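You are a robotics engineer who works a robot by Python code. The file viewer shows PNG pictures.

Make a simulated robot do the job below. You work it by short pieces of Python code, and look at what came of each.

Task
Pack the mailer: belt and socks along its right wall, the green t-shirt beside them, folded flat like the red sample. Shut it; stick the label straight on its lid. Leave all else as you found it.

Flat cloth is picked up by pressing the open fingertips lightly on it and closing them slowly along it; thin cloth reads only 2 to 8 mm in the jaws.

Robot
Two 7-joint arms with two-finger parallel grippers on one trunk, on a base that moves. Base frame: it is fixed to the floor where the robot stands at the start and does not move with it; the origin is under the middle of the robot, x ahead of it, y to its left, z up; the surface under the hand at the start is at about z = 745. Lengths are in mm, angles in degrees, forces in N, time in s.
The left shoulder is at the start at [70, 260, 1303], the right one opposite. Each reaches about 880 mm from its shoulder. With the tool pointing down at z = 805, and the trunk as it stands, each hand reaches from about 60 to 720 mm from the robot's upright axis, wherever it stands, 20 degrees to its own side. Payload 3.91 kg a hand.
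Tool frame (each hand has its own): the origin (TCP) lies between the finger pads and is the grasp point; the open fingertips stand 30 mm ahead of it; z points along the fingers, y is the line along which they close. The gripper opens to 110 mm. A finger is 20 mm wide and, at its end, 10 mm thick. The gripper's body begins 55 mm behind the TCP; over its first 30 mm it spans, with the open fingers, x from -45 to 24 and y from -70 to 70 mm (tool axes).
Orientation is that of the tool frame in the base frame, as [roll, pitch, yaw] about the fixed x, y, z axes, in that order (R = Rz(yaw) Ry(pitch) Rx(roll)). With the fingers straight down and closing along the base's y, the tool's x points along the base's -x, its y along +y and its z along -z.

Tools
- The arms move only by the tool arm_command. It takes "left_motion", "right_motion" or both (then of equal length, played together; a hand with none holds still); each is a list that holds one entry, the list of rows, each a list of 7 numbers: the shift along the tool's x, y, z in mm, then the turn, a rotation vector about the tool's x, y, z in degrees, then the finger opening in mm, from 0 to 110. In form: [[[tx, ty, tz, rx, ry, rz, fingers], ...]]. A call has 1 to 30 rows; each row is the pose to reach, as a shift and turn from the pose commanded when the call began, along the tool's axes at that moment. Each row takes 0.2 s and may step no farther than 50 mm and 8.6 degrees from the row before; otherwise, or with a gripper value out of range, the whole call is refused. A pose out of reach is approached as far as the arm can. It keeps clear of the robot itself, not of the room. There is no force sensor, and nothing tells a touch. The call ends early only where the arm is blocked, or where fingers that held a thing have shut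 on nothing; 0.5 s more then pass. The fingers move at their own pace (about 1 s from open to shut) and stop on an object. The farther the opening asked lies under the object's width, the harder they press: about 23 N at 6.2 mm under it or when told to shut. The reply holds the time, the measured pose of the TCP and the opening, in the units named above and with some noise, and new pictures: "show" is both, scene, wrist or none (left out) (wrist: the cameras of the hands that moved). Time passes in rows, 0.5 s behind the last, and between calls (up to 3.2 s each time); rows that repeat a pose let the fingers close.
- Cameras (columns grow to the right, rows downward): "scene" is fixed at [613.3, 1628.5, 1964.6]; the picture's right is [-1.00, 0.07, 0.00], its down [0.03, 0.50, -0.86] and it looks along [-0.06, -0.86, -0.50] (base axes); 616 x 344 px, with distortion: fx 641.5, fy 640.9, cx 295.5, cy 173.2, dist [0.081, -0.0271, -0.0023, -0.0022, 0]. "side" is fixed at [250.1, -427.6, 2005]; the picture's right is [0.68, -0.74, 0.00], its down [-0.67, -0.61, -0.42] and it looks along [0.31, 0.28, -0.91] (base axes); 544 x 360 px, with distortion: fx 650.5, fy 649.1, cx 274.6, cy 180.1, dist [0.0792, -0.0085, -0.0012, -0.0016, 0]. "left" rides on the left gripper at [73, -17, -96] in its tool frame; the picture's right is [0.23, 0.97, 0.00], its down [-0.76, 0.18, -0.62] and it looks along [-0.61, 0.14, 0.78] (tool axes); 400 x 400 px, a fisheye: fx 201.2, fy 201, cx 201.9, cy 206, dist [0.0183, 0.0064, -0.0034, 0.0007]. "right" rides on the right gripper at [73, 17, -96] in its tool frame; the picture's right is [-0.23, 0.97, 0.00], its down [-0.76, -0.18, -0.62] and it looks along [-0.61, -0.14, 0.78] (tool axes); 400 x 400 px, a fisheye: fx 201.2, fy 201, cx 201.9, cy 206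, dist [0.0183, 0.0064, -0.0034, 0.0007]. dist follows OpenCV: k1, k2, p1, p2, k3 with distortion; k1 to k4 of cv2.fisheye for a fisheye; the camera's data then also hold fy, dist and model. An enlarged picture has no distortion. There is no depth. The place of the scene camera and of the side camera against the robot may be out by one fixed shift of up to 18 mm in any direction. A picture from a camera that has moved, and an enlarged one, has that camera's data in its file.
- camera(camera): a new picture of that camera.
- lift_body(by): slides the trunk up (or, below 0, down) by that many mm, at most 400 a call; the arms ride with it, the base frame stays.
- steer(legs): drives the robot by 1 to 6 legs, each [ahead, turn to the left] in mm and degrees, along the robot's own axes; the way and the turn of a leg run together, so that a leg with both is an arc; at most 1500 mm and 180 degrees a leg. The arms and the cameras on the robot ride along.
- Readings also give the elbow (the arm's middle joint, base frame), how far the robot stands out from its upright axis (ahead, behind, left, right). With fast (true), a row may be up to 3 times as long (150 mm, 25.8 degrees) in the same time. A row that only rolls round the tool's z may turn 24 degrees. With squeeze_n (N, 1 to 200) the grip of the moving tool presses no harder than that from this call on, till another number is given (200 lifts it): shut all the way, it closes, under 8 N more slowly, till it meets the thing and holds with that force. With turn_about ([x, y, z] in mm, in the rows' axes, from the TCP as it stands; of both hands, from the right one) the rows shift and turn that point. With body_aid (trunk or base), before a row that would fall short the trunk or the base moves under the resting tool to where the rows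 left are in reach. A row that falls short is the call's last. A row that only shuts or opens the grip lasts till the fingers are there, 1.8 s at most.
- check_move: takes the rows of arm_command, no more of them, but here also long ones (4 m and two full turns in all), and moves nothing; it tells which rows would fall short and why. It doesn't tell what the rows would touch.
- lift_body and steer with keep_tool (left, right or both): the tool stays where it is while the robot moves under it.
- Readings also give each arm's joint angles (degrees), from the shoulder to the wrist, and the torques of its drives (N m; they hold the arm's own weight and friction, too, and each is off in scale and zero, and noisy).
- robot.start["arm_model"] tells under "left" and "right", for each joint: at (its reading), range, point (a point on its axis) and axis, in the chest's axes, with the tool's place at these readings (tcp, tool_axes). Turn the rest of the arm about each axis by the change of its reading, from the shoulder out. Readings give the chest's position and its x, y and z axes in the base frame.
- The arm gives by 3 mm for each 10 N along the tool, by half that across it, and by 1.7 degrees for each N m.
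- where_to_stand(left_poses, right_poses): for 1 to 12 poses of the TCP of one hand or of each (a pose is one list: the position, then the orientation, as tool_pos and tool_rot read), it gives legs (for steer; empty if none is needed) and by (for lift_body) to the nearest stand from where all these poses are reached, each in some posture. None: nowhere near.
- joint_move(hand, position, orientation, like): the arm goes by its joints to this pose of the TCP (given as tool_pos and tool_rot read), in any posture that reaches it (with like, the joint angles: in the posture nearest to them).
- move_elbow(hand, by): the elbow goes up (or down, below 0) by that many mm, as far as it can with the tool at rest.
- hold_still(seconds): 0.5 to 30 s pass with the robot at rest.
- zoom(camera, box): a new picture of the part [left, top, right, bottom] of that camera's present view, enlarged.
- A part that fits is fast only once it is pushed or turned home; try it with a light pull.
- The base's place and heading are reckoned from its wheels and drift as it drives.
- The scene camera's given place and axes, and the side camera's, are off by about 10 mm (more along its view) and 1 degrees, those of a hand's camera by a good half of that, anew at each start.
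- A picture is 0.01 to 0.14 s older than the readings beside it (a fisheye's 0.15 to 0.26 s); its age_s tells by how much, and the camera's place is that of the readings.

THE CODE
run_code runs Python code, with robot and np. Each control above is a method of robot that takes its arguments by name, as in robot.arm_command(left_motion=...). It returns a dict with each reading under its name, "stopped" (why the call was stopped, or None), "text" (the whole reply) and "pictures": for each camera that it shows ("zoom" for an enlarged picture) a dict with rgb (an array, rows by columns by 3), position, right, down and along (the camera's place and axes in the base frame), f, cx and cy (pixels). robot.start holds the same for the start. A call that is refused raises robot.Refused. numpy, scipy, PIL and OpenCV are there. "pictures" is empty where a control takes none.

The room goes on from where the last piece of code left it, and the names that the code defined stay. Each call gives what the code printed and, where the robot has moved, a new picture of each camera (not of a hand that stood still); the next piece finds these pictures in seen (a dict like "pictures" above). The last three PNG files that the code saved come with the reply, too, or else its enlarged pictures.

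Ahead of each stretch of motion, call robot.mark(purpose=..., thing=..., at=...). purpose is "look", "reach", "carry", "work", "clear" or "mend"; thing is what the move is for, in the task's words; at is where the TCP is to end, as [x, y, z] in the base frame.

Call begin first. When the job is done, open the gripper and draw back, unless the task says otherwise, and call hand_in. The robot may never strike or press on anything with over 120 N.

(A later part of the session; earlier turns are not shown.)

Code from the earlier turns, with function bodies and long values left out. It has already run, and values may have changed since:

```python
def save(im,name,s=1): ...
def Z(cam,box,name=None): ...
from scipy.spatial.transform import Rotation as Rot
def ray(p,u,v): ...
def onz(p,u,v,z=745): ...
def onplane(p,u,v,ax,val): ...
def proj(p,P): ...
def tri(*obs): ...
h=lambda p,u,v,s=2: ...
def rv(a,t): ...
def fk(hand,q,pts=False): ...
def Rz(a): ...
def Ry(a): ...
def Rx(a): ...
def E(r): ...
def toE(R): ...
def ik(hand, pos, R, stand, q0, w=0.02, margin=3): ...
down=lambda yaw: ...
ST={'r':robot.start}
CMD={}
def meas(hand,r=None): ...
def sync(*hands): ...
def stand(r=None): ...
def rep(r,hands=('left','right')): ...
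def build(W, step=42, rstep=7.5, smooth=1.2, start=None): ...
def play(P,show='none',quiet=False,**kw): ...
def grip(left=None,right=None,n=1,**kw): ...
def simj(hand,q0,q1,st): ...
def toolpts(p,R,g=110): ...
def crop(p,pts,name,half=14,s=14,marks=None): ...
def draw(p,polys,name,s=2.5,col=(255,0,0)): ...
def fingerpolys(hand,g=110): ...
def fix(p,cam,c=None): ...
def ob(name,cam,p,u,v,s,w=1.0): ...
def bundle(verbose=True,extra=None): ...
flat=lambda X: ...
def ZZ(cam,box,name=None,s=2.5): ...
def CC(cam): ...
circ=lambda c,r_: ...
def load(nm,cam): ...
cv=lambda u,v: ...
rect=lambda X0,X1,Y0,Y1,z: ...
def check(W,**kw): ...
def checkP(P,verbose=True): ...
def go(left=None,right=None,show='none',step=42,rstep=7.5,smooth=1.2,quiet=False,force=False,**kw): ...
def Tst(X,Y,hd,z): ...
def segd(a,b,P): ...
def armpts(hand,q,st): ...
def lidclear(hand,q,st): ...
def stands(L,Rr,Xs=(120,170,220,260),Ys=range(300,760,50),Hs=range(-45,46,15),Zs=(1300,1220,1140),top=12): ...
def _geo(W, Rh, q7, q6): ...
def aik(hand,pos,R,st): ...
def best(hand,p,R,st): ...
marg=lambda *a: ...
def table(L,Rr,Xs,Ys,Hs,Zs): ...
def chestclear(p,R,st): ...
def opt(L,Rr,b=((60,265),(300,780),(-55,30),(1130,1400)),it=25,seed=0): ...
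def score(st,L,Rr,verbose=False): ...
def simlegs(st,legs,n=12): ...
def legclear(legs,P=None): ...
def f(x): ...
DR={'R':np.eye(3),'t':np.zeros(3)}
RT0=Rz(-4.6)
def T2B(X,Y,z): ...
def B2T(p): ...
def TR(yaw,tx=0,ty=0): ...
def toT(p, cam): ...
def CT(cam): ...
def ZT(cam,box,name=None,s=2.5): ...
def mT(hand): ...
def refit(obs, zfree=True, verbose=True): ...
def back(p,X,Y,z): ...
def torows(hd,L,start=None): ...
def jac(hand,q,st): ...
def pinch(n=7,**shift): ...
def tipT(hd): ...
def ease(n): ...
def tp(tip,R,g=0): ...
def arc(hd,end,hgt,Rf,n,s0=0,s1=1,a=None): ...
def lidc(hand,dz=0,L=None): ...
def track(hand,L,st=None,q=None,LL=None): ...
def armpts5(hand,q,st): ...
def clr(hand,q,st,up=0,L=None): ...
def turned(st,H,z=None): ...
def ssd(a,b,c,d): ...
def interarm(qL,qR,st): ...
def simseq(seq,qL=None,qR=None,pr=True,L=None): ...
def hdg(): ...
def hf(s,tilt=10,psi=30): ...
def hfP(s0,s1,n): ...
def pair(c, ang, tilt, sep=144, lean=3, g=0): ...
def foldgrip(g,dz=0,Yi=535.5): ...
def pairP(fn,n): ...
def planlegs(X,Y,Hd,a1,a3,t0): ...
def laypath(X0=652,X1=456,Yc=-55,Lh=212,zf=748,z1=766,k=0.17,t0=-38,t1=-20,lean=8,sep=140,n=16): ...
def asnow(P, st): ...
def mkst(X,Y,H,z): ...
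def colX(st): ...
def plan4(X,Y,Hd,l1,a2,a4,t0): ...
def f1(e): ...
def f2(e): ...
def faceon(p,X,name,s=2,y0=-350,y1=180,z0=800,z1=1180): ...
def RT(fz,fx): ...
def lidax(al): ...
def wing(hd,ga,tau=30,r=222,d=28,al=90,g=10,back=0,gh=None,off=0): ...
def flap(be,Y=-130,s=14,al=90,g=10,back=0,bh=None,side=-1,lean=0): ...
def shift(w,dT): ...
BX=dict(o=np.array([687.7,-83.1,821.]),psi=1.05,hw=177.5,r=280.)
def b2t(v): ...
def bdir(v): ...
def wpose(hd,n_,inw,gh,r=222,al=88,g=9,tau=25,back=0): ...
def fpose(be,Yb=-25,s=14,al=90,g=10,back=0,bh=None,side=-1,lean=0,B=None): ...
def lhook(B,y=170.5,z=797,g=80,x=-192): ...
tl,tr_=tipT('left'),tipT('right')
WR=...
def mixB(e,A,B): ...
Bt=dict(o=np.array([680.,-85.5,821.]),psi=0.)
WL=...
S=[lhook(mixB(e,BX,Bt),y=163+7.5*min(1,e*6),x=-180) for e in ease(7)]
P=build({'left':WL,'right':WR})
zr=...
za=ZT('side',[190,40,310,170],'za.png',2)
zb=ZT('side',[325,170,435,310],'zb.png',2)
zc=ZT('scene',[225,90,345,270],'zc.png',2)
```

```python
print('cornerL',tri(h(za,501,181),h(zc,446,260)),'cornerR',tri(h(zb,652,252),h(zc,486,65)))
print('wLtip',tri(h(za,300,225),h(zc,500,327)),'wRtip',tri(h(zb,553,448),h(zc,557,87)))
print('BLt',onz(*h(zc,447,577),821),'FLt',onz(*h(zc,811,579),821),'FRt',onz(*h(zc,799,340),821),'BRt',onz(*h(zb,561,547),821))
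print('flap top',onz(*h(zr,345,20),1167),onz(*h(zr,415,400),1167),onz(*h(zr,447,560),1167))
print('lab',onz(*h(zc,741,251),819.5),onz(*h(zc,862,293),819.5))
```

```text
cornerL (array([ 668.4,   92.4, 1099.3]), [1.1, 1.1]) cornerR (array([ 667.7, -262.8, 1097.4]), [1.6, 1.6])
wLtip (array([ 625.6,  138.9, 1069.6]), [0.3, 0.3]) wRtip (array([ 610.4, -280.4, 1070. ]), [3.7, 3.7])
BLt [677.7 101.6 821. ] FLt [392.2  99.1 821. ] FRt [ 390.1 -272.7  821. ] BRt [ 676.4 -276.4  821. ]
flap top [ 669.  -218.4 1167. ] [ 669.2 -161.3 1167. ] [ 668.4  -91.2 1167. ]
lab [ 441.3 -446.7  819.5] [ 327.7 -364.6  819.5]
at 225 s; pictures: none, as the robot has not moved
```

```python
BX.update(o=np.array([675.5,-85.2,821.]),psi=-0.1)
def lpush(ga,d=48,off=12.5,r=212,al=88.5,lean=45,g=0):
    u,n=lidax(al);Y=np.array([0,1.,0]);a=np.radians(ga)
    w=np.cos(a)*Y+np.sin(a)*n;o=np.sin(a)*Y-np.cos(a)*n
    return tp(b2t(BX['hw']*Y+r*u+d*w+off*o),TR(-90,0,-lean),g)
tl=tipT('left')
WL=[tp(tl+[0,-5,45],TR(-90),70),tp((560,150,950),TR(-90,0,-22),25),lpush(43,off=30,d=66),lpush(43,off=20)]
WR=[fpose(0,Yb=10,s=15,back=72,lean=25,g=34,al=88.5),fpose(0,Yb=10,s=15,back=40,lean=25,g=28,al=88.5),fpose(0,Yb=10,s=15,back=10,lean=25,g=20,al=88.5),fpose(0,Yb=10,s=15,lean=25,g=14,al=88.5)]
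P=build({'left':WL,'right':WR})
print([B2T(p+30*R[:,2]).round().tolist() for p,R,g in P['left']])
push=[lpush(ga) for ga in np.linspace(43,119,9)]
print([B2T(p+30*R[:,2]).round().tolist() for p,R,g in push])
if checkP(P) and checkP({'left':P['left']+push}):
    robot.mark(purpose='reach',thing="mailer's tuck flap and left wing",at=[float(x) for x in WR[-1][0]])
    play(P)
    grip(right=0,squeeze_n=10)
    zs=ZT('scene',[200,60,350,270],'zs.png',2)
    zl=ZT('left',[100,60,300,260]);zr=ZT('right',[100,60,300,260]);save(np.hstack([zl['rgb'],zr['rgb']]),'zlr.png',2)
```

```text
[[500.0, 83.0, 813.0], [505.0, 86.0, 847.0], [519.0, 102.0, 876.0], [535.0, 121.0, 905.0], [551.0, 140.0, 934.0], [572.0, 151.0, 961.0], [599.0, 155.0, 986.0], [625.0, 158.0, 1011.0], [647.0, 152.0, 1030.0], [652.0, 141.0, 1032.0]]
[[647.0, 136.0, 1032.0], [640.0, 131.0, 1032.0], [634.0, 126.0, 1032.0], [629.0, 119.0, 1032.0], [625.0, 112.0, 1032.0], [622.0, 104.0, 1032.0], [621.0, 96.0, 1032.0], [621.0, 88.0, 1032.0], [622.0, 80.0, 1032.0]]
10 rows: every row is in reach
19 rows: every row is in reach
left [ 659.5   98.6 1054.5] [180.   44.9  84.2] w 0.0 q [  82   44 -110   82  -32   31   46] elb [480.0, 388.0, 1361.0]
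right [ 649.4 -148.6 1143.2] [-178.7   24.8  -94.6] w 14.4 q [  95   15 -105   85  -52   12   74] elb [492.0, -444.0, 1437.0]
t 227.8 stand [  79.   -78.9   -5.  1415.1]
dev {'left': array([-0.8, -1.7,  0.8]), 'right': array([-1.6,  1.6,  0.1])}
right [ 649.6 -148.7 1143.1] [-178.3   24.8  -94.6] w 2.6 q [  94   15 -105   85  -52   12   74] elb [492.0, -445.0, 1437.0]
t 228.8 stand [  79.2  -78.8   -5.  1415.1]
dev {'right': array([-1.4,  1.5,  0. ])}
at 229 s; pictures: scene, right, left, side, zs.png, zlr.png
```

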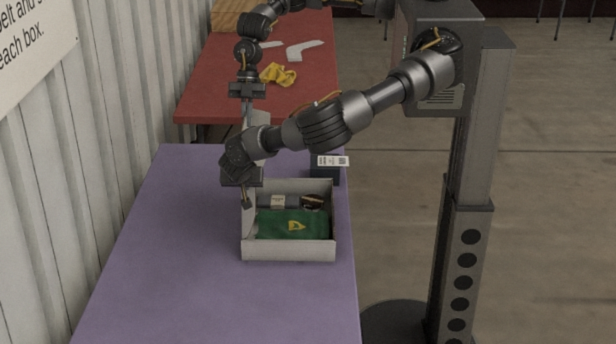

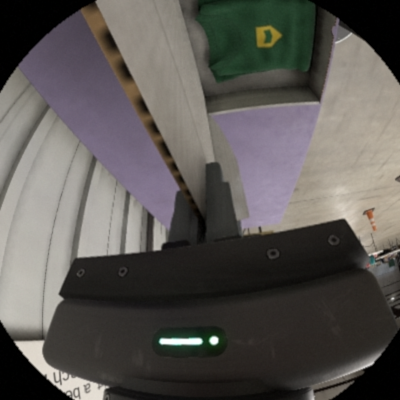

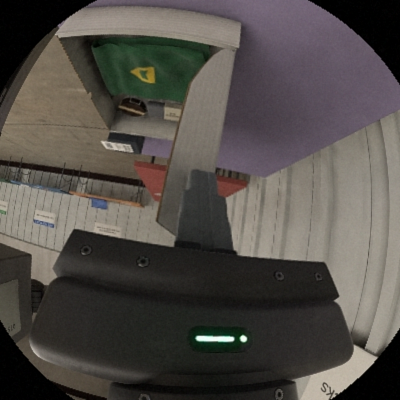

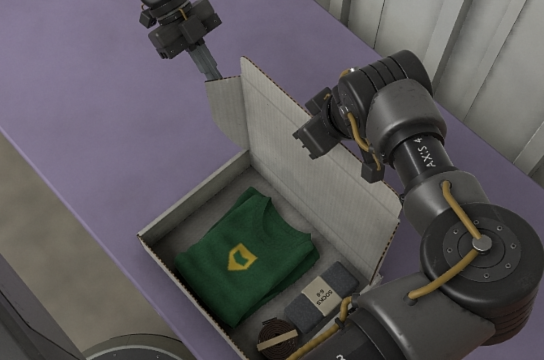

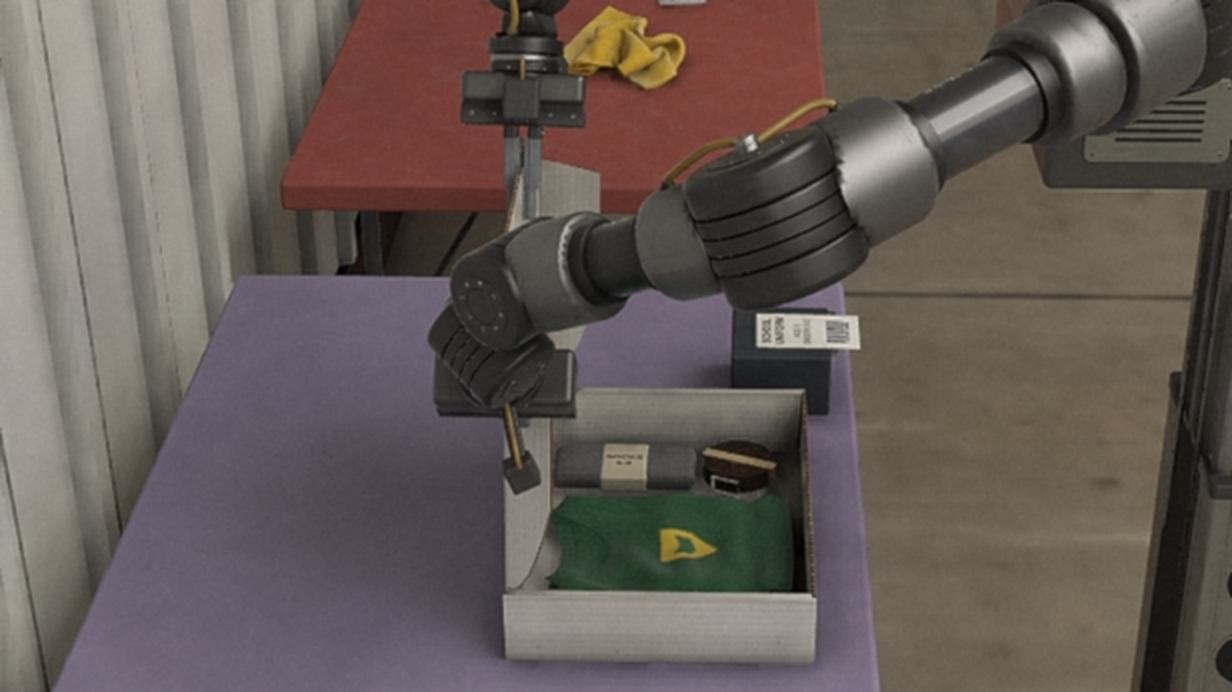

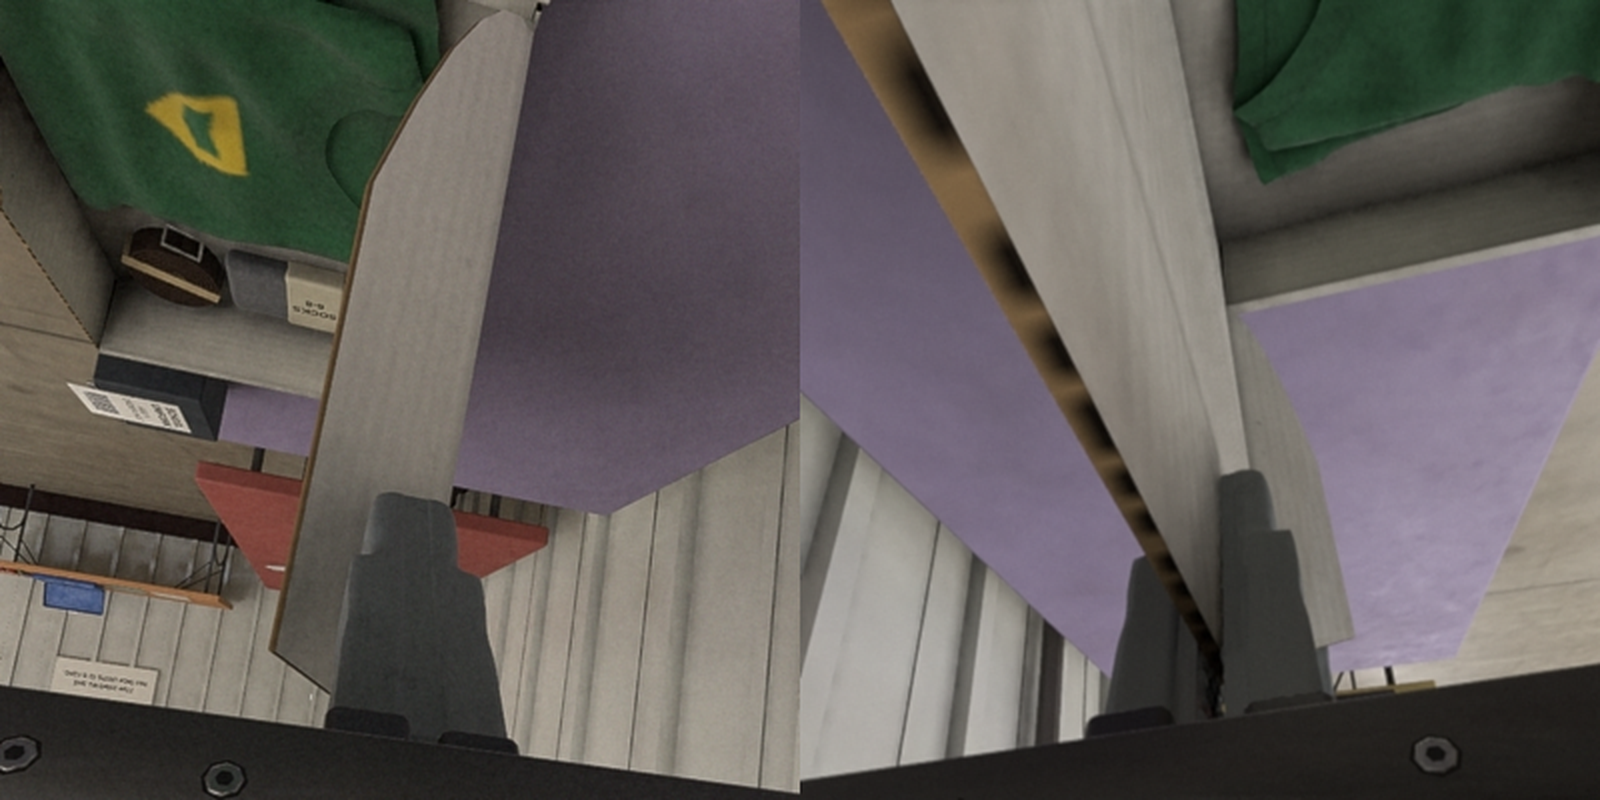

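```python
W={'left':[p+(11,) for p in push[1:]]+[push[-1]+(11,1.0)]+[lpush(100,off=16)+(22,),lpush(75,off=30,r=230)+(25,),tp((650,165,1110),TR(-90,0,-35))]}
P=build(W,smooth=1.0)
if checkP(P):
    robot.mark(purpose='work',thing="mailer's left wing",at=[float(x) for x in push[-1][0]])
    play(P)
    za=ZT('side',[190,40,310,170],'za.png',2);zc=ZT('scene',[225,90,345,270],'zc.png',2)
```

```text
13 rows: every row is in reach
left [ 659.1  119.4 1135.5] [-179.9   34.7   84.4] w 0.0 q [  96   46 -112   91  -45   27   52] elb [477.0, 399.0, 1432.0]
t 231.9 stand [  79.   -78.8   -5.  1415.9]
dev {'left': array([-0.8, -0.9,  0.9])}
at 232 s; pictures: scene, left, side, za.png, zc.png
```

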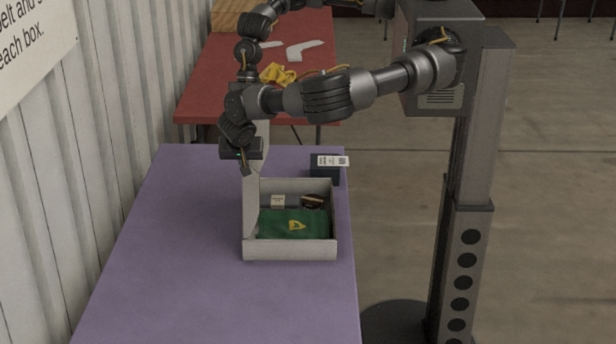

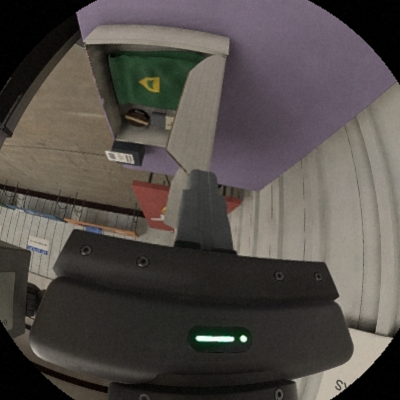

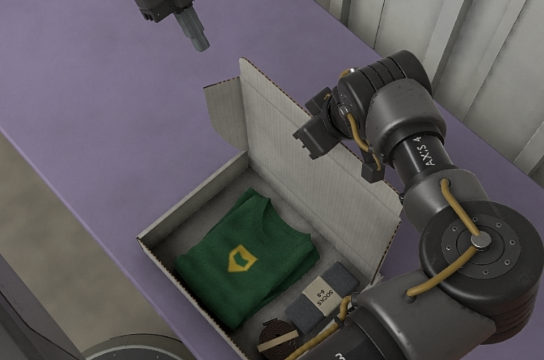

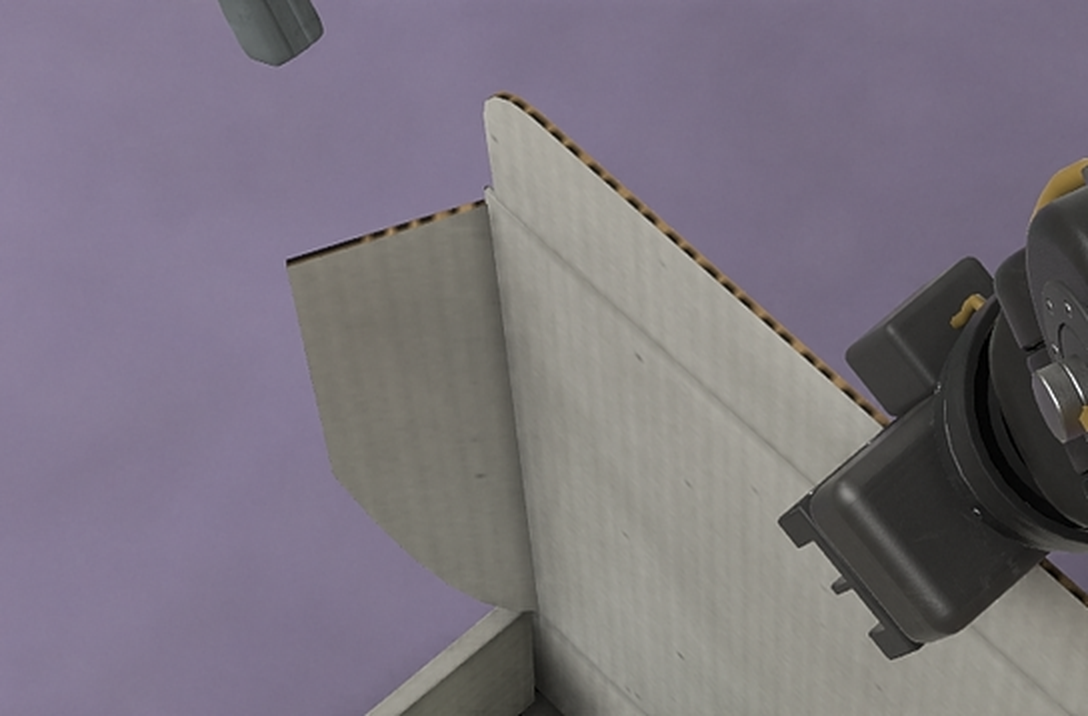

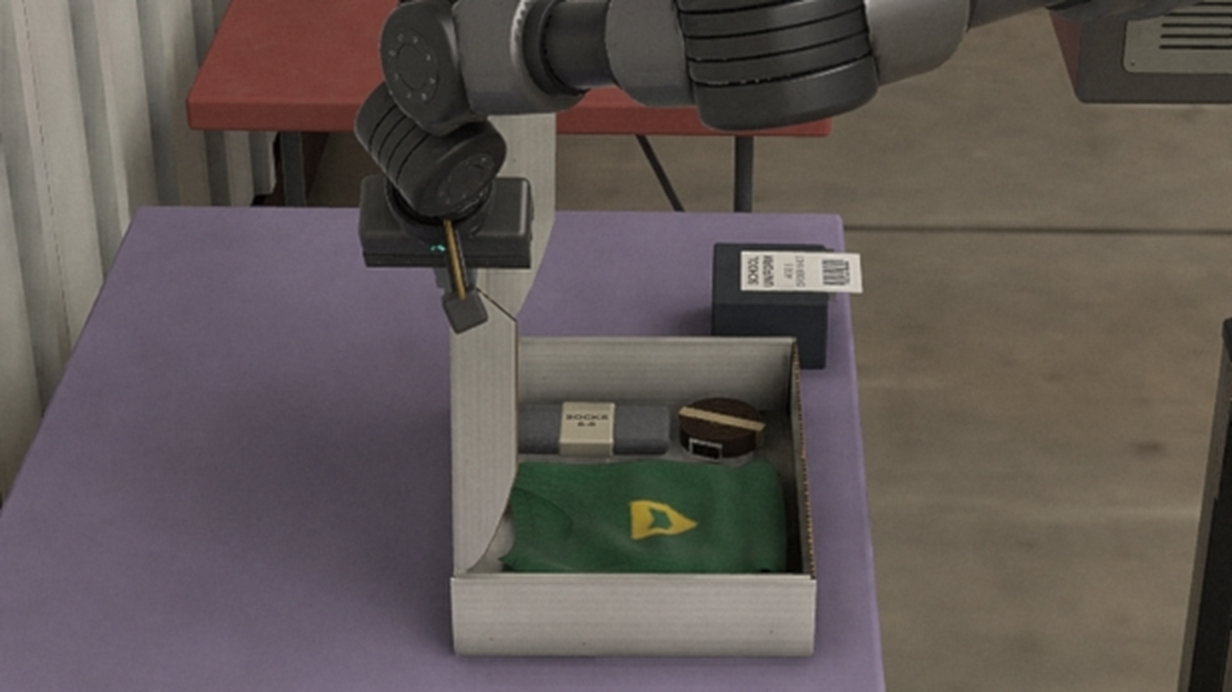

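```python
cL=onz(*h(za,487,188),1099.3);tL=tri(h(za,287,262),h(zc,517,321))[0];print(cL,tL,np.degrees(np.arctan2(cL[0]+1-tL[0],tL[1]-cL[1])))
print('BLt',onz(*h(zc,451,577),821),'FLt',onz(*h(zc,816,578),821),'FRt',onz(*h(zc,797,338),821))
zl=ZT('left',[130,30,260,200],'zl.png',2)
print(ST['r']['right_width'],tipT('right'),B2T(meas('right')[0]))
```

```text
[ 664.8   93.5 1099.3] [ 613.8  130.9 1070.1] 54.22446524346012
BLt [674.6 101.5 821. ] FLt [388.3  97.7 821. ] FRt [ 391.8 -276.3  821. ]
2.8 [ 667.8  -75.2 1115.9] [ 665.6  -86.6 1143. ]
at 232 s; pictures: zl.png
```

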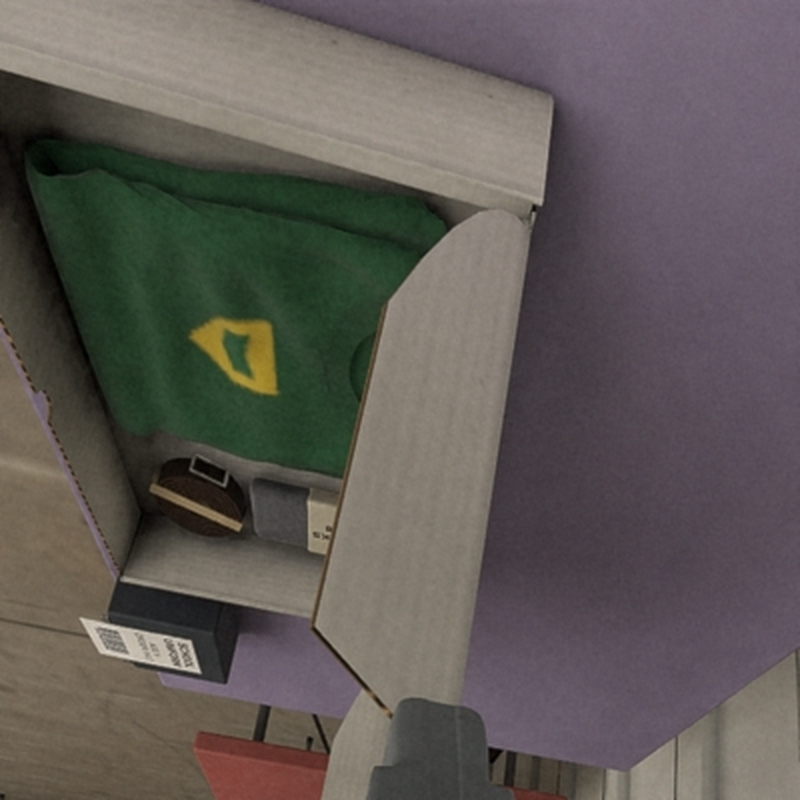

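```python
print(proj(CT('left'),b2t((0,177,0))))
zl=ZT('left',[200,40,245,85],'zl.png',2);za=ZT('side',[215,125,265,165],'za.png',2);zc=ZT('scene',[235,215,275,250],'zc.png',2)
```

```text
[[226.6  61.8]]
at 232 s; pictures: zl.png, za.png, zc.png
```

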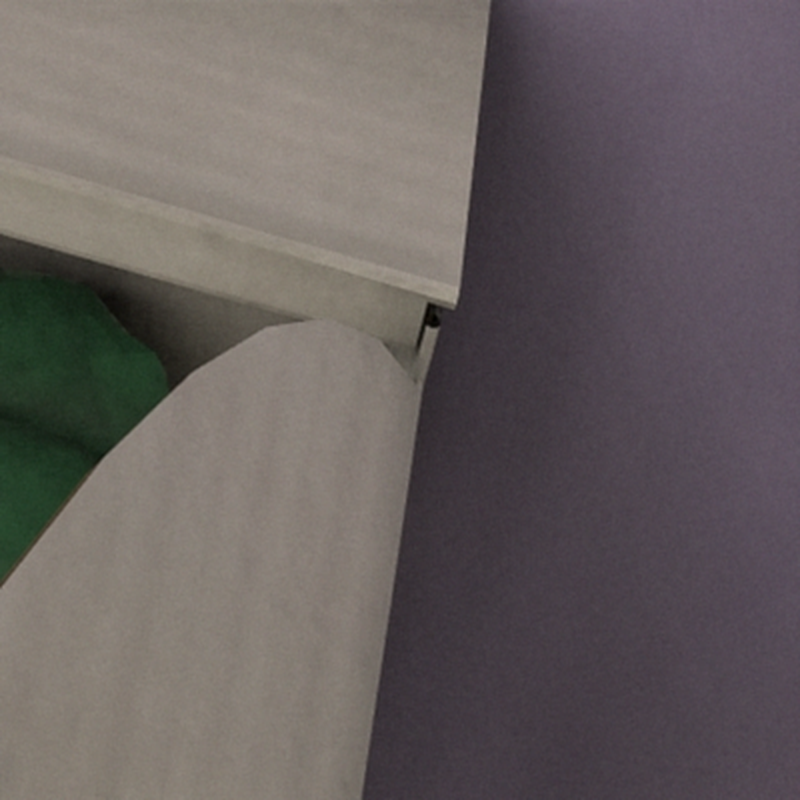

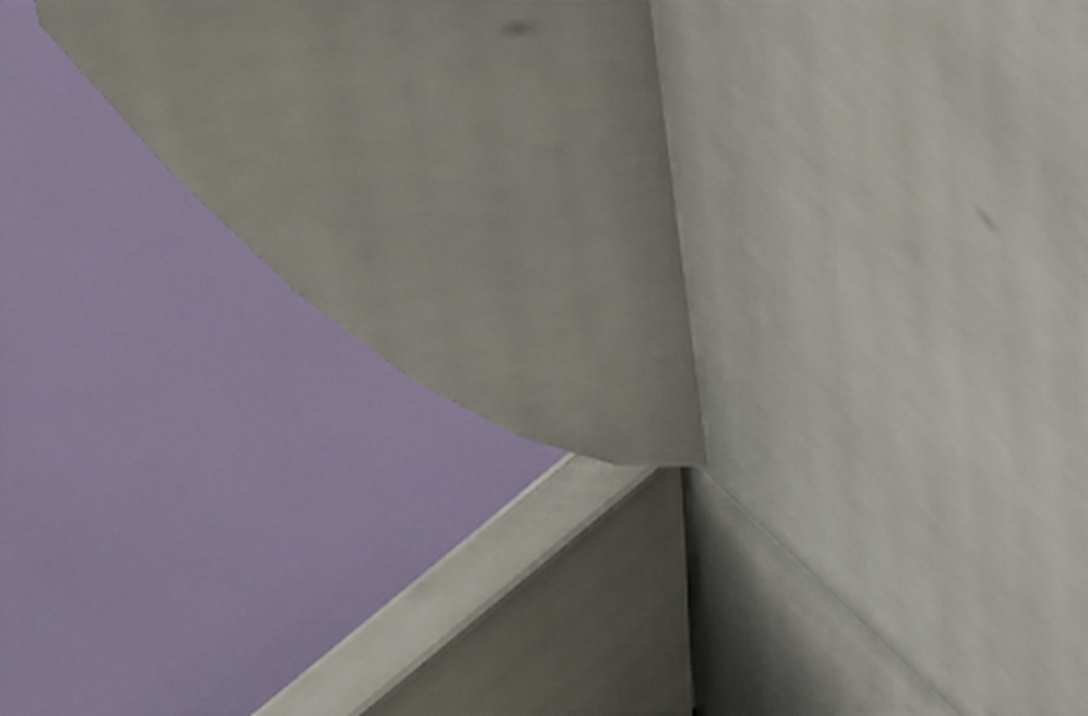

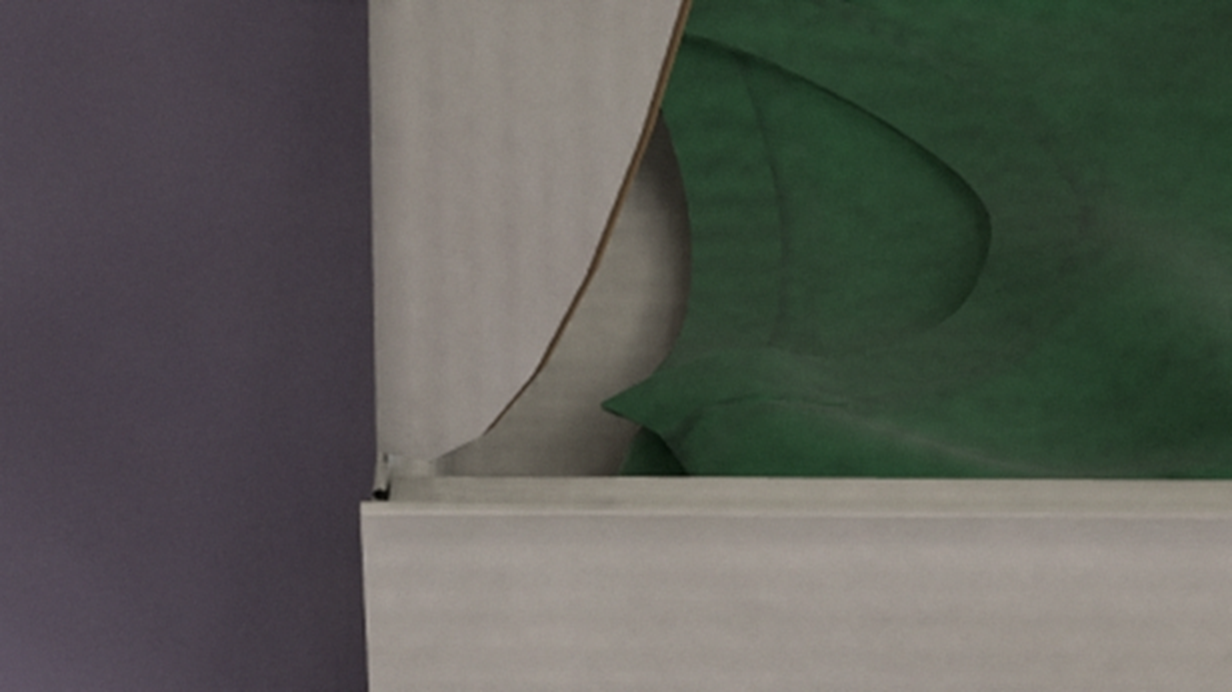

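```python
BX.update(o=np.array([674.5,-85.3,821.]),psi=0.5)
def vpose(hd,al,out=0,w=52,phi=35,tau=40,r=215,gapA=0,dr=0,Bout=-0.6):
    s=1 if hd=='left' else -1;u,n=lidax(al);Y=np.array([0,s,0.]);p=np.radians(phi);t=np.radians(tau)
    ld=np.cos(p)*Y-np.sin(p)*n;ca=np.sin(p)*Y+np.cos(p)*n
    A=(BX['hw']+Bout-w*np.sin(p)+out)*Y+(-1.5-gapA)*n+(r+dr)*u
    c=A+w/2*ca+10*np.cos(t)*ld-10*np.sin(t)*u
    return tp(b2t(c),RT(bdir(-(np.cos(t)*u+np.sin(t)*ld)),bdir(ld)),w)
Bf=dict(BX);Bf['psi']=-0.1;Bf['o']=np.array([675.5,-85.2,820.5])
F=[fpose(b,Yb=10,s=15,lean=25,g=0,al=88.5,B=Bf) for b in np.linspace(0,128,17)[1:]]
Fb=[fpose(110,Yb=10,s=15,lean=25,g=16,al=88.5,back=6,B=Bf),fpose(85,Yb=10,s=15,lean=25,g=34,al=88.5,back=35,B=Bf),fpose(65,Yb=0,s=15,lean=27,g=44,al=88.5,back=80,B=Bf),
    tp((610,-270,1160),TR(100,28,30),55),vpose('right',88.5,out=62,w=60,gapA=10,dr=15)]
st=stand();L=F+Fb+[vpose('right',a) for a in (88,75,60,45,30,24)]
for q,e in track('right',L)[::2]: print(np.round(q).astype(int),e)
checkP({'right':L})
LL=[vpose('left',88.5,out=62,w=60,gapA=10,dr=15)]+[vpose('left',a) for a in (88,75,60,45,30,24)]+[vpose('left',a,w=62,phi=55,Bout=22) for a in (18,10,0)]
for q,e in track('left',LL): print(np.round(q).astype(int),e)
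checkP({'left':LL});print(B2T(LL[0][0]+30*LL[0][1][:,2]),tipT('left'))
```

```text
[  95   17 -107   93  -48    1   76] 0.0
[  94   19 -109  106  -44  -22   75] 0.0
[  91   20 -112  114  -36  -45   67] 0.0
[  89   18 -129  117    3  -65   38] 0.0
[  74   11 -142  111   83  -63  -36] 0.0
[  54   16 -123  102   83  -39  -59] 0.0
[  46   15 -118   88   83  -20  -60] 0.0
[  38   10 -109   68   83    1  -56] 0.0
[  37   16 -104   84   76   -5  -63] 0.0
[  47   30 -102  133   69  -60  -67] 0.0
[  64   12   55    3  -72 -114  -71] 22.4
[  59    8   58    3  -83 -114  -67] 71.7
[  44   16   38    3  -83  -69 -106] 165.0
[  21   18   26    3  -83   -7 -153] 152.6
27 rows: every row is in reach
[  93   23 -136   62  -34   60   22] 0.0
[  91   20 -132   65  -33   53   26] 0.0
[  93   31 -130   91  -27   26   27] 0.0
[  90   38 -131  110  -20   -3   19] 0.0
[  79   43 -133  119   -5  -27   -1] 0.0
[  59   44 -133  117   26  -36  -37] 0.0
[  51   43 -132  113   39  -34  -49] 0.0
[  51   39 -134  115   41  -48  -68] 0.0
[  42   36 -134  106   58  -42  -82] 0.0
[  32   30 -133   90   69  -33  -86] 0.0
10 rows: every row is in reach
[ 658.   142.5 1044.3] [ 650.  165. 1110.]
at 232 s; pictures: scene, side
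```

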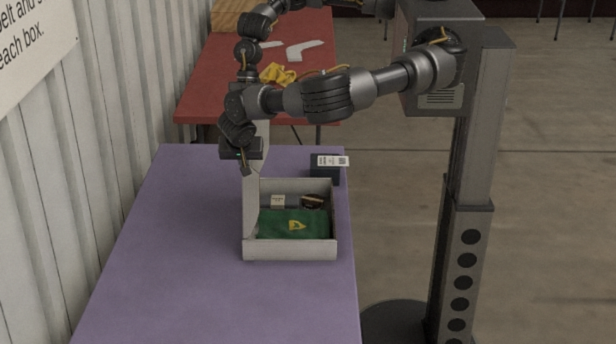

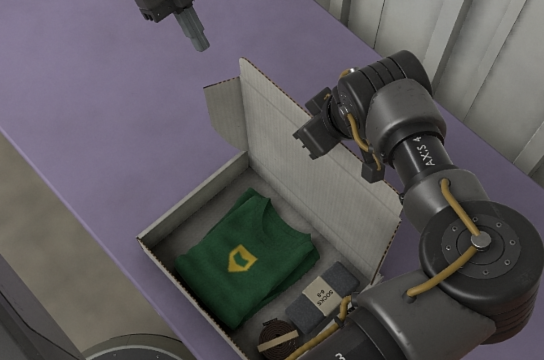

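```python
from scipy.spatial import cKDTree
def boxpts(x0,x1,y0,y1,z0,z1,d=6):
    g=[np.linspace(a,b,max(2,int(abs(b-a)/d)+1)) for a,b in((x0,x1),(y0,y1),(z0,z1))];return np.stack(np.meshgrid(*g),-1).reshape(-1,3)
def gpts(hd,g):
    s=-1 if hd=='left' else 1;F=[]
    for k in(1,-1): F+=[boxpts(-10,10,k*g/2,k*(g/2+10),2,30,4),boxpts(-11,11,k*g/2,k*(g/2+18),-55,2,5)]
    Bd=np.vstack([boxpts(-24,24,-70,70,-105,-55,8),boxpts(-45,-24,-22,22,-105,-48,8),boxpts(58,100,s*17-16,s*17+16,-125,-85,8),boxpts(-40,40,-40,40,-200,-105,12)])
    return np.vstack(F),Bd
WO=np.array([(3,0),(3.5,10),(10,18),(29,32),(79,50),(121,64),(251,64),(275,0)])
def lidpts(al,be,gL,gR,walls=True):
    u,n=lidax(al);Y=np.array([0,1.,0]);o=[]
    r,y=[a.ravel() for a in np.meshgrid(np.arange(0,281,4),np.linspace(-177.5,177.5,90))];o.append(r[:,None]*u+y[:,None]*Y)
    d,y=[a.ravel() for a in np.meshgrid(np.arange(0,67,3),np.linspace(-172.5,172.5,90))];b=np.radians(be);o.append(280*u+d[:,None]*(np.cos(b)*u+np.sin(b)*n)+y[:,None]*Y)
    r,d=[a.ravel() for a in np.meshgrid(np.arange(3,276,3),np.arange(0,65,2))];m=d<=np.interp(r,WO[:,0],WO[:,1]);r,d=r[m],d[m]
    for s,ga in((1,gL),(-1,gR)): a=np.radians(ga);o.append(s*177.5*Y+r[:,None]*u+d[:,None]*(s*np.cos(a)*Y+np.sin(a)*n))
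    if walls:
        o+=[boxpts(-284,2,s*180,s*189,-76,0,4) for s in(1,-1)]+[boxpts(-284,-281,-189,189,-76,0,4),boxpts(-1,2,-189,189,-76,0,4)]
    return np.vstack(o)@Rz(BX['psi']).T+BX['o']
def toTp(Pb): return (Pb-DR['t'])@(DR['R']@RT0)
def gclr(hd,L,pts):
    T=cKDTree(pts);out=[]
    for p,R,g in L:
        out.append(tuple(int(T.query(toTp(p+Q@R.T))[0].min()) for Q in gpts(hd,g)))
    return out
print(toTp(np.array([T2B(500,50,800)])))
Fb=[fpose(108,Yb=10,s=15,lean=25,g=16,al=88.5,back=6,B=Bf),fpose(85,Yb=10,s=15,lean=25,g=34,al=88.5,back=35,B=Bf),fpose(66,Yb=0,s=15,lean=28,g=44,al=88.5,back=82,B=Bf),
    tp((605,-255,1172),TR(95,38,25),50),tp((640,-340,1125),TR(112,12,38),58),vpose('right',88.5,out=62,w=60,gapA=10,dr=15)]
lp=lidpts(88.5,61,55,74)
st0={'right':F[-1][:2],'left':CMD['left']}
Pb=build({'right':Fb},start=st0);print(gclr('right',Pb['right'],lp))
Pl=build({'left':[vpose('left',88.5,out=66,w=60,gapA=10,dr=15)]});print(gclr('left',Pl['left'],lp))
for a in(88,60,30,24,18): print(a,gclr('left',[vpose('left',a)],lidpts(a,61,93,93)),gclr('right',[vpose('right',a)],lidpts(a,61,93,93)))
Ff=[fpose(b,Yb=10,s=15,lean=25,g=0,al=88.5,B=Bf) for b in np.linspace(0,128,22)[1:]]
print([np.round(q).astype(int).tolist() for q,e in track('right',Ff+Pb['right'])][::2])
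print(np.degrees(Rot.from_matrix(Fb[-2][1].T@Fb[-1][1]).magnitude()),len(Pb['right']))
```

```text
[[500.  50. 800.]]
[(2, 27), (3, 41), (1, 43), (1, 42), (0, 45), (0, 50), (0, 57), (8, 65), (21, 75), (26, 85), (22, 88), (24, 98), (27, 110), (30, 105), (49, 108), (66, 116), (58, 111), (43, 99), (36, 86), (30, 69), (28, 62)]
[(50, 108), (40, 102), (32, 94), (30, 81), (31, 70), (31, 66)]
88 [(2, 13)] [(2, 13)]
60 [(2, 13)] [(2, 13)]
30 [(2, 13)] [(2, 13)]
24 [(2, 13)] [(2, 13)]
18 [(2, 13)] [(2, 13)]
[[95, 17, -107, 91, -49, 4, 76], [95, 19, -108, 102, -45, -14, 76], [93, 19, -110, 110, -41, -32, 73], [90, 20, -113, 115, -34, -49, 65], [88, 19, -125, 117, -3, -64, 40], [82, 10, -146, 114, 70, -68, -16], [62, 15, -129, 107, 83, -51, -52], [52, 16, -122, 99, 83, -35, -60], [46, 15, -118, 88, 83, -20, -61], [40, 12, -112, 74, 83, -5, -58], [33, 6, -100, 54, 83, 15, -51], [36, 12, -104, 73, 79, 3, -60], [38, 18, -104, 93, 74, -13, -66], [39, 22, -103, 110, 72, -30, -70], [43, 28, -102, 126, 69, -48, -70], [71, 39, -120, 136, 45, -64, -25], [114, 38, -146, 136, -2, -45, 46], [119, 48, -146, 125, -11, -13, 43], [115, 50, -146, 106, -12, 18, 34], [107, 40, -146, 89, -14, 38, 33], [98, 27, -146, 68, -18, 59, 30]]
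30.44512846524141 21
at 232 s; pictures: none, as the robot has not moved
```

```python
Ff=[fpose(128*e,Yb=10,s=15,lean=25,g=0,al=88.5,B=Bf) for e in (0.75*np.arange(1,21)/20+0.25*ease(20))]
if checkP({'right':Ff}):
    robot.mark(purpose='work',thing="mailer's tuck flap",at=[float(x) for x in Ff[-1][0]])
    play({'right':Ff})
    zs=ZT('scene',[200,90,350,270],'zs.png',2);za=ZT('side',[130,40,440,310],'za.png',2)
```

```text
20 rows: every row is in reach
right [ 618.  -146.3 1074. ] [-53.9 -15.7 -75.3] w 2.9 q [ 32   7 -98  58  81  16 -54] elb [324.0, -379.0, 1093.0]
t 237.1 stand [  79.4  -78.8   -5.  1415.2]
dev {'right': array([-1.7,  0.8,  0.4])}
at 237 s; pictures: scene, right, side, zs.png, za.png
```

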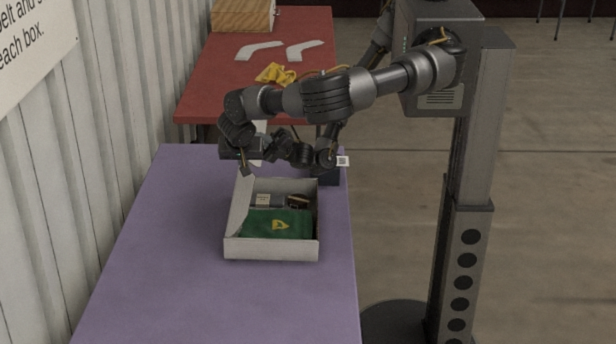

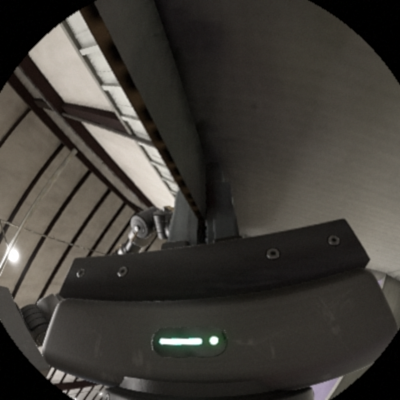

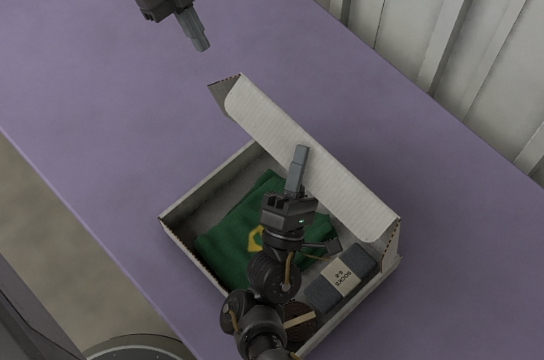

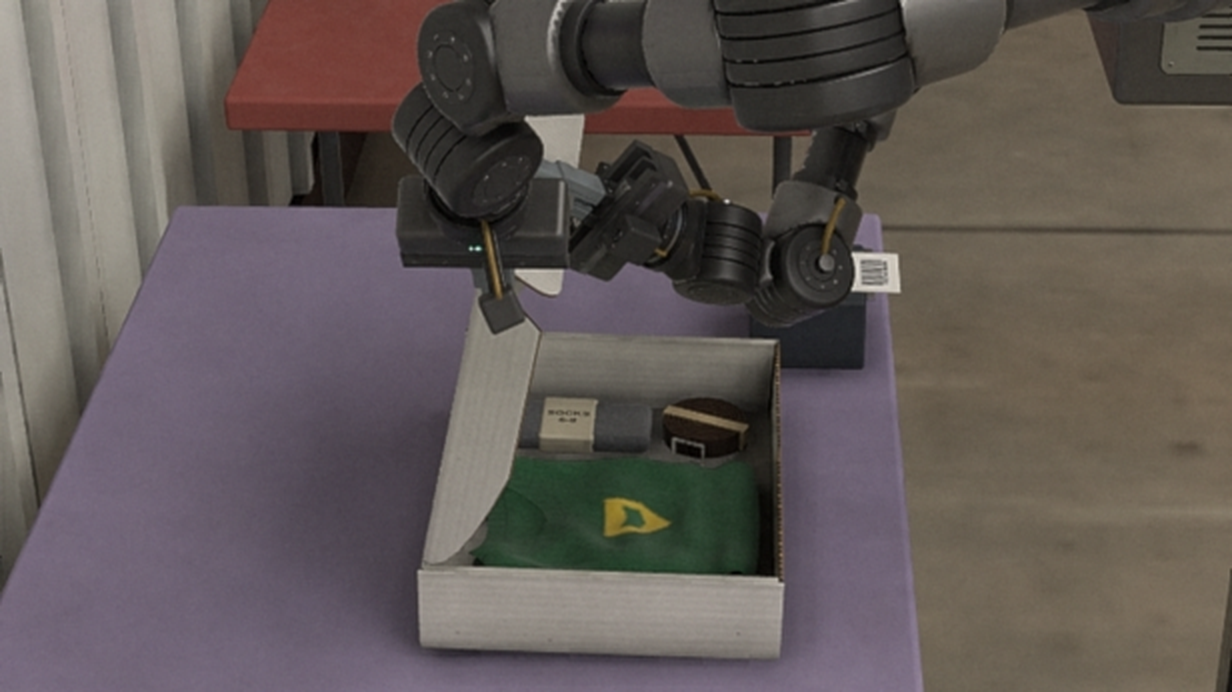

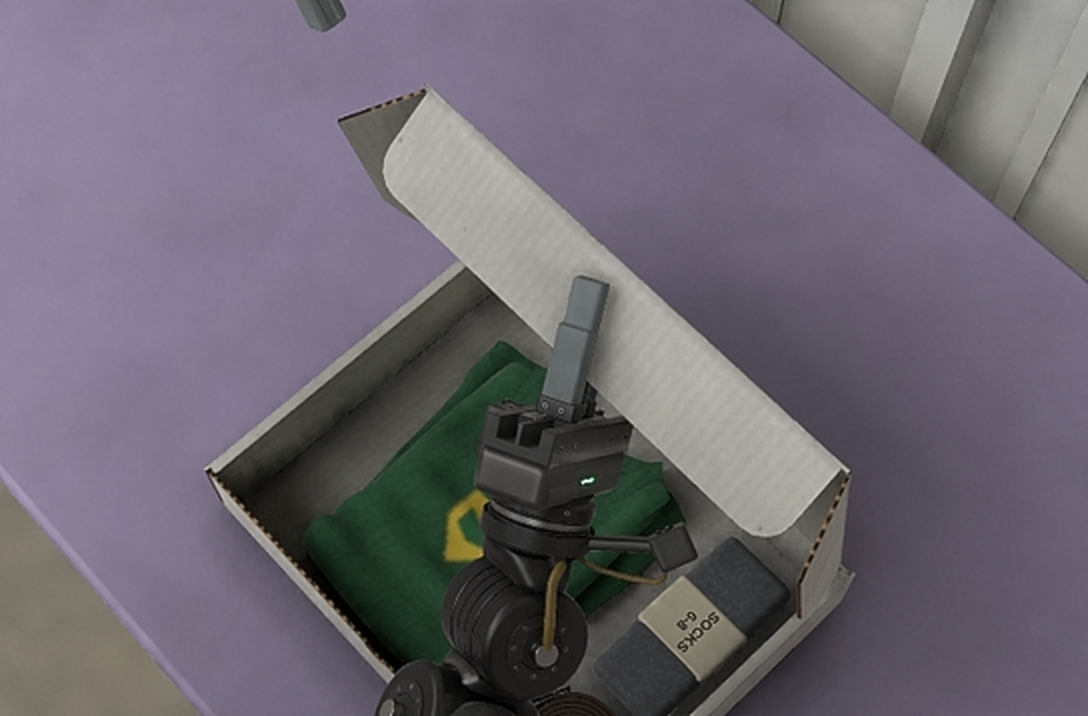

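```python
print('FLt',tri(h(za,206,470),h(zs,784,579)),'FRt',onz(*h(zs,779,340),821),'BLt',onplane(*h(zs,418,571),1,103),'BRt',onz(*h(za,853,575),828))
print('cornerL',onz(*h(za,428,86),1100),'cornerR',onz(*h(za,850,472),1100))
BXs=dict(BX);BX.update(o=np.array([729.,-85.3,821.]),psi=0.)
Fb=[fpose(108,Yb=10,s=15,lean=25,g=10,al=88.5,back=0,B=Bf),fpose(85,Yb=10,s=15,lean=25,g=34,al=88.5,back=12,B=Bf),fpose(66,Yb=-5,s=15,lean=28,g=44,al=88.5,back=55,B=Bf),
    tp((640,-255,1172),TR(95,40,25),50),tp((685,-345,1125),TR(110,20,38),58)]
Fb[0]=shift(Fb[0],(0,0,-4));Fb[1]=shift(Fb[1],(0,0,-4))
Pb=build({'right':Fb});print(gclr('right',Pb['right'],lidpts(87,57,55,74)))
for phi,tau in((35,40),(30,35),(25,40)):
    L=Pb['right']+[vpose('right',88,out=62,w=60,gapA=10,dr=15,phi=phi,tau=tau)]+[vpose('right',a,phi=phi,tau=tau) for a in (88,75,60,45,30,24)]
    LL=[vpose('left',88,out=62,w=60,gapA=10,dr=15,phi=phi,tau=tau)]+[vpose('left',a,phi=phi,tau=tau) for a in (88,75,60,45,30,24)]
    print(phi,tau,[(np.round(q).astype(int).tolist(),e) for q,e in track('left',LL)[:2]]);checkP({'right':L});checkP({'left':LL})
```

```text
FLt (array([442.9, 104.2, 824. ]), [0.5, 0.5]) FRt [ 443.3 -271.7  821. ] BLt [730.  103.  827.1] BRt [ 728.1 -273.5  828. ]
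cornerL [ 668.6   94.  1100. ] cornerR [ 669.2 -261.  1100. ]
[(29, 72), (27, 76), (25, 80), (23, 82), (19, 80), (15, 79), (13, 82), (20, 88), (30, 95), (32, 97), (32, 99), (38, 101), (35, 112), (35, 111), (47, 108), (69, 116), (78, 123)]
35 40 [([89, 14, -146, 41, -19, 75, 30], 0.0), ([88, 11, -142, 43, -20, 69, 33], 0.0)]
24 rows: every row is in reach
7 rows: every row is in reach
30 35 [([92, 18, -140, 51, -29, 62, 27], 0.0), ([90, 14, -136, 53, -30, 57, 31], 0.0)]
24 rows: every row is in reach
7 rows: every row is in reach
25 40 [([90, 21, -136, 51, -28, 64, 30], 0.0), ([88, 18, -132, 53, -29, 57, 34], 0.0)]
24 rows: every row is in reach
7 rows: every row is in reach
at 237 s; pictures: scene, side
```

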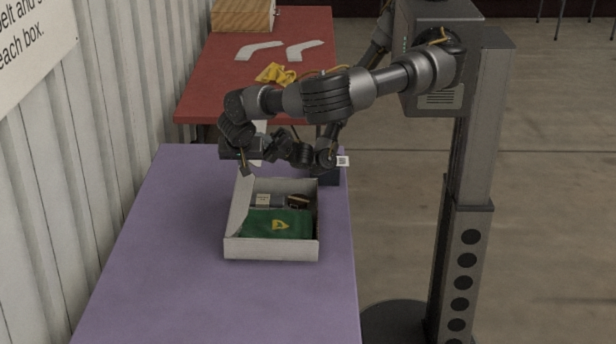

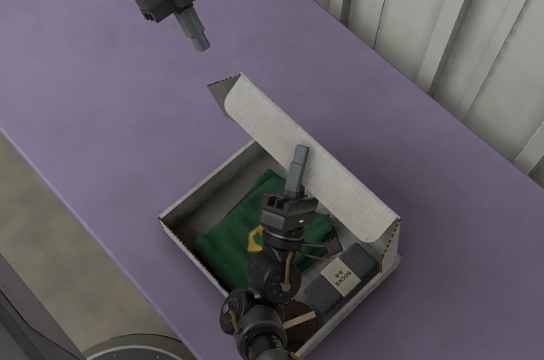

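```python
WLv=vpose('left',84,out=80,w=60,gapA=16,dr=20,phi=32,tau=38);WRv=vpose('right',84,out=72,w=60,gapA=16,dr=20,phi=32,tau=38)
cl=(CMD['left'][0],CMD['left'][1],0)
P=build({'right':Fb[:4]+[tp((672,-348,1125),TR(110,20,38),58),WRv],'left':[cl,cl,cl,tp((668,168,1095),TR(-104,0,-36),25),tp((688,168,1070),TR(-114,0,-37),48),WLv]})
for al in(80,88):
    lp=lidpts(al,57,55,74);print(al,[c[0] for c in gclr('right',P['right'],lp)],min(c[1] for c in gclr('right',P['right'],lp)),[min(c) for c in gclr('left',P['left'],lp)][-8:])
if checkP(P):
    robot.mark(purpose='reach',thing="mailer's lid and wings",at=[float(x) for x in WRv[0]])
    play(P,squeeze_n=200)
    za=ZT('side',[130,20,470,330],'za.png',2);zs=ZT('scene',[190,90,350,270],'zs.png',2)
    zl=ZT('left',[90,40,310,260]);zr=ZT('right',[90,40,310,260]);save(np.hstack([zl['rgb'],zr['rgb']]),'zlr.png',2)
```

```text
80 [5, 3, 2, 1, 0, 0, 0, 10, 19, 15, 5, 9, 18, 26, 54, 79, 71, 61, 57, 53, 52] 42 [49, 47, 47, 48, 50, 52, 54, 55]
88 [32, 31, 29, 26, 22, 19, 18, 26, 36, 36, 35, 40, 39, 42, 51, 70, 67, 52, 43, 37, 35] 72 [41, 40, 39, 40, 40, 40, 39, 39]
21 rows: every row is in reach
right [ 667.6 -404.9 1073. ] [-173.9   34.6  -59.7] w 60.7 q [  90   24 -128   49  -52   58    3] elb [469.0, -506.0, 1395.0]
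left [ 717.1  109.2 1073.4] [173.6  34.6  48.8] w 59.0 q [  91   22 -132   53  -42   58   13] elb [540.0, 264.0, 1403.0]
t 243.2 stand [  79.2  -78.8   -5.  1415.3]
dev {'right': array([-0.4,  0.9,  0.3]), 'left': array([-0.8, -1.3,  0.7])}
at 243 s; pictures: scene, right, left, side, za.png, zs.png, zlr.png
```

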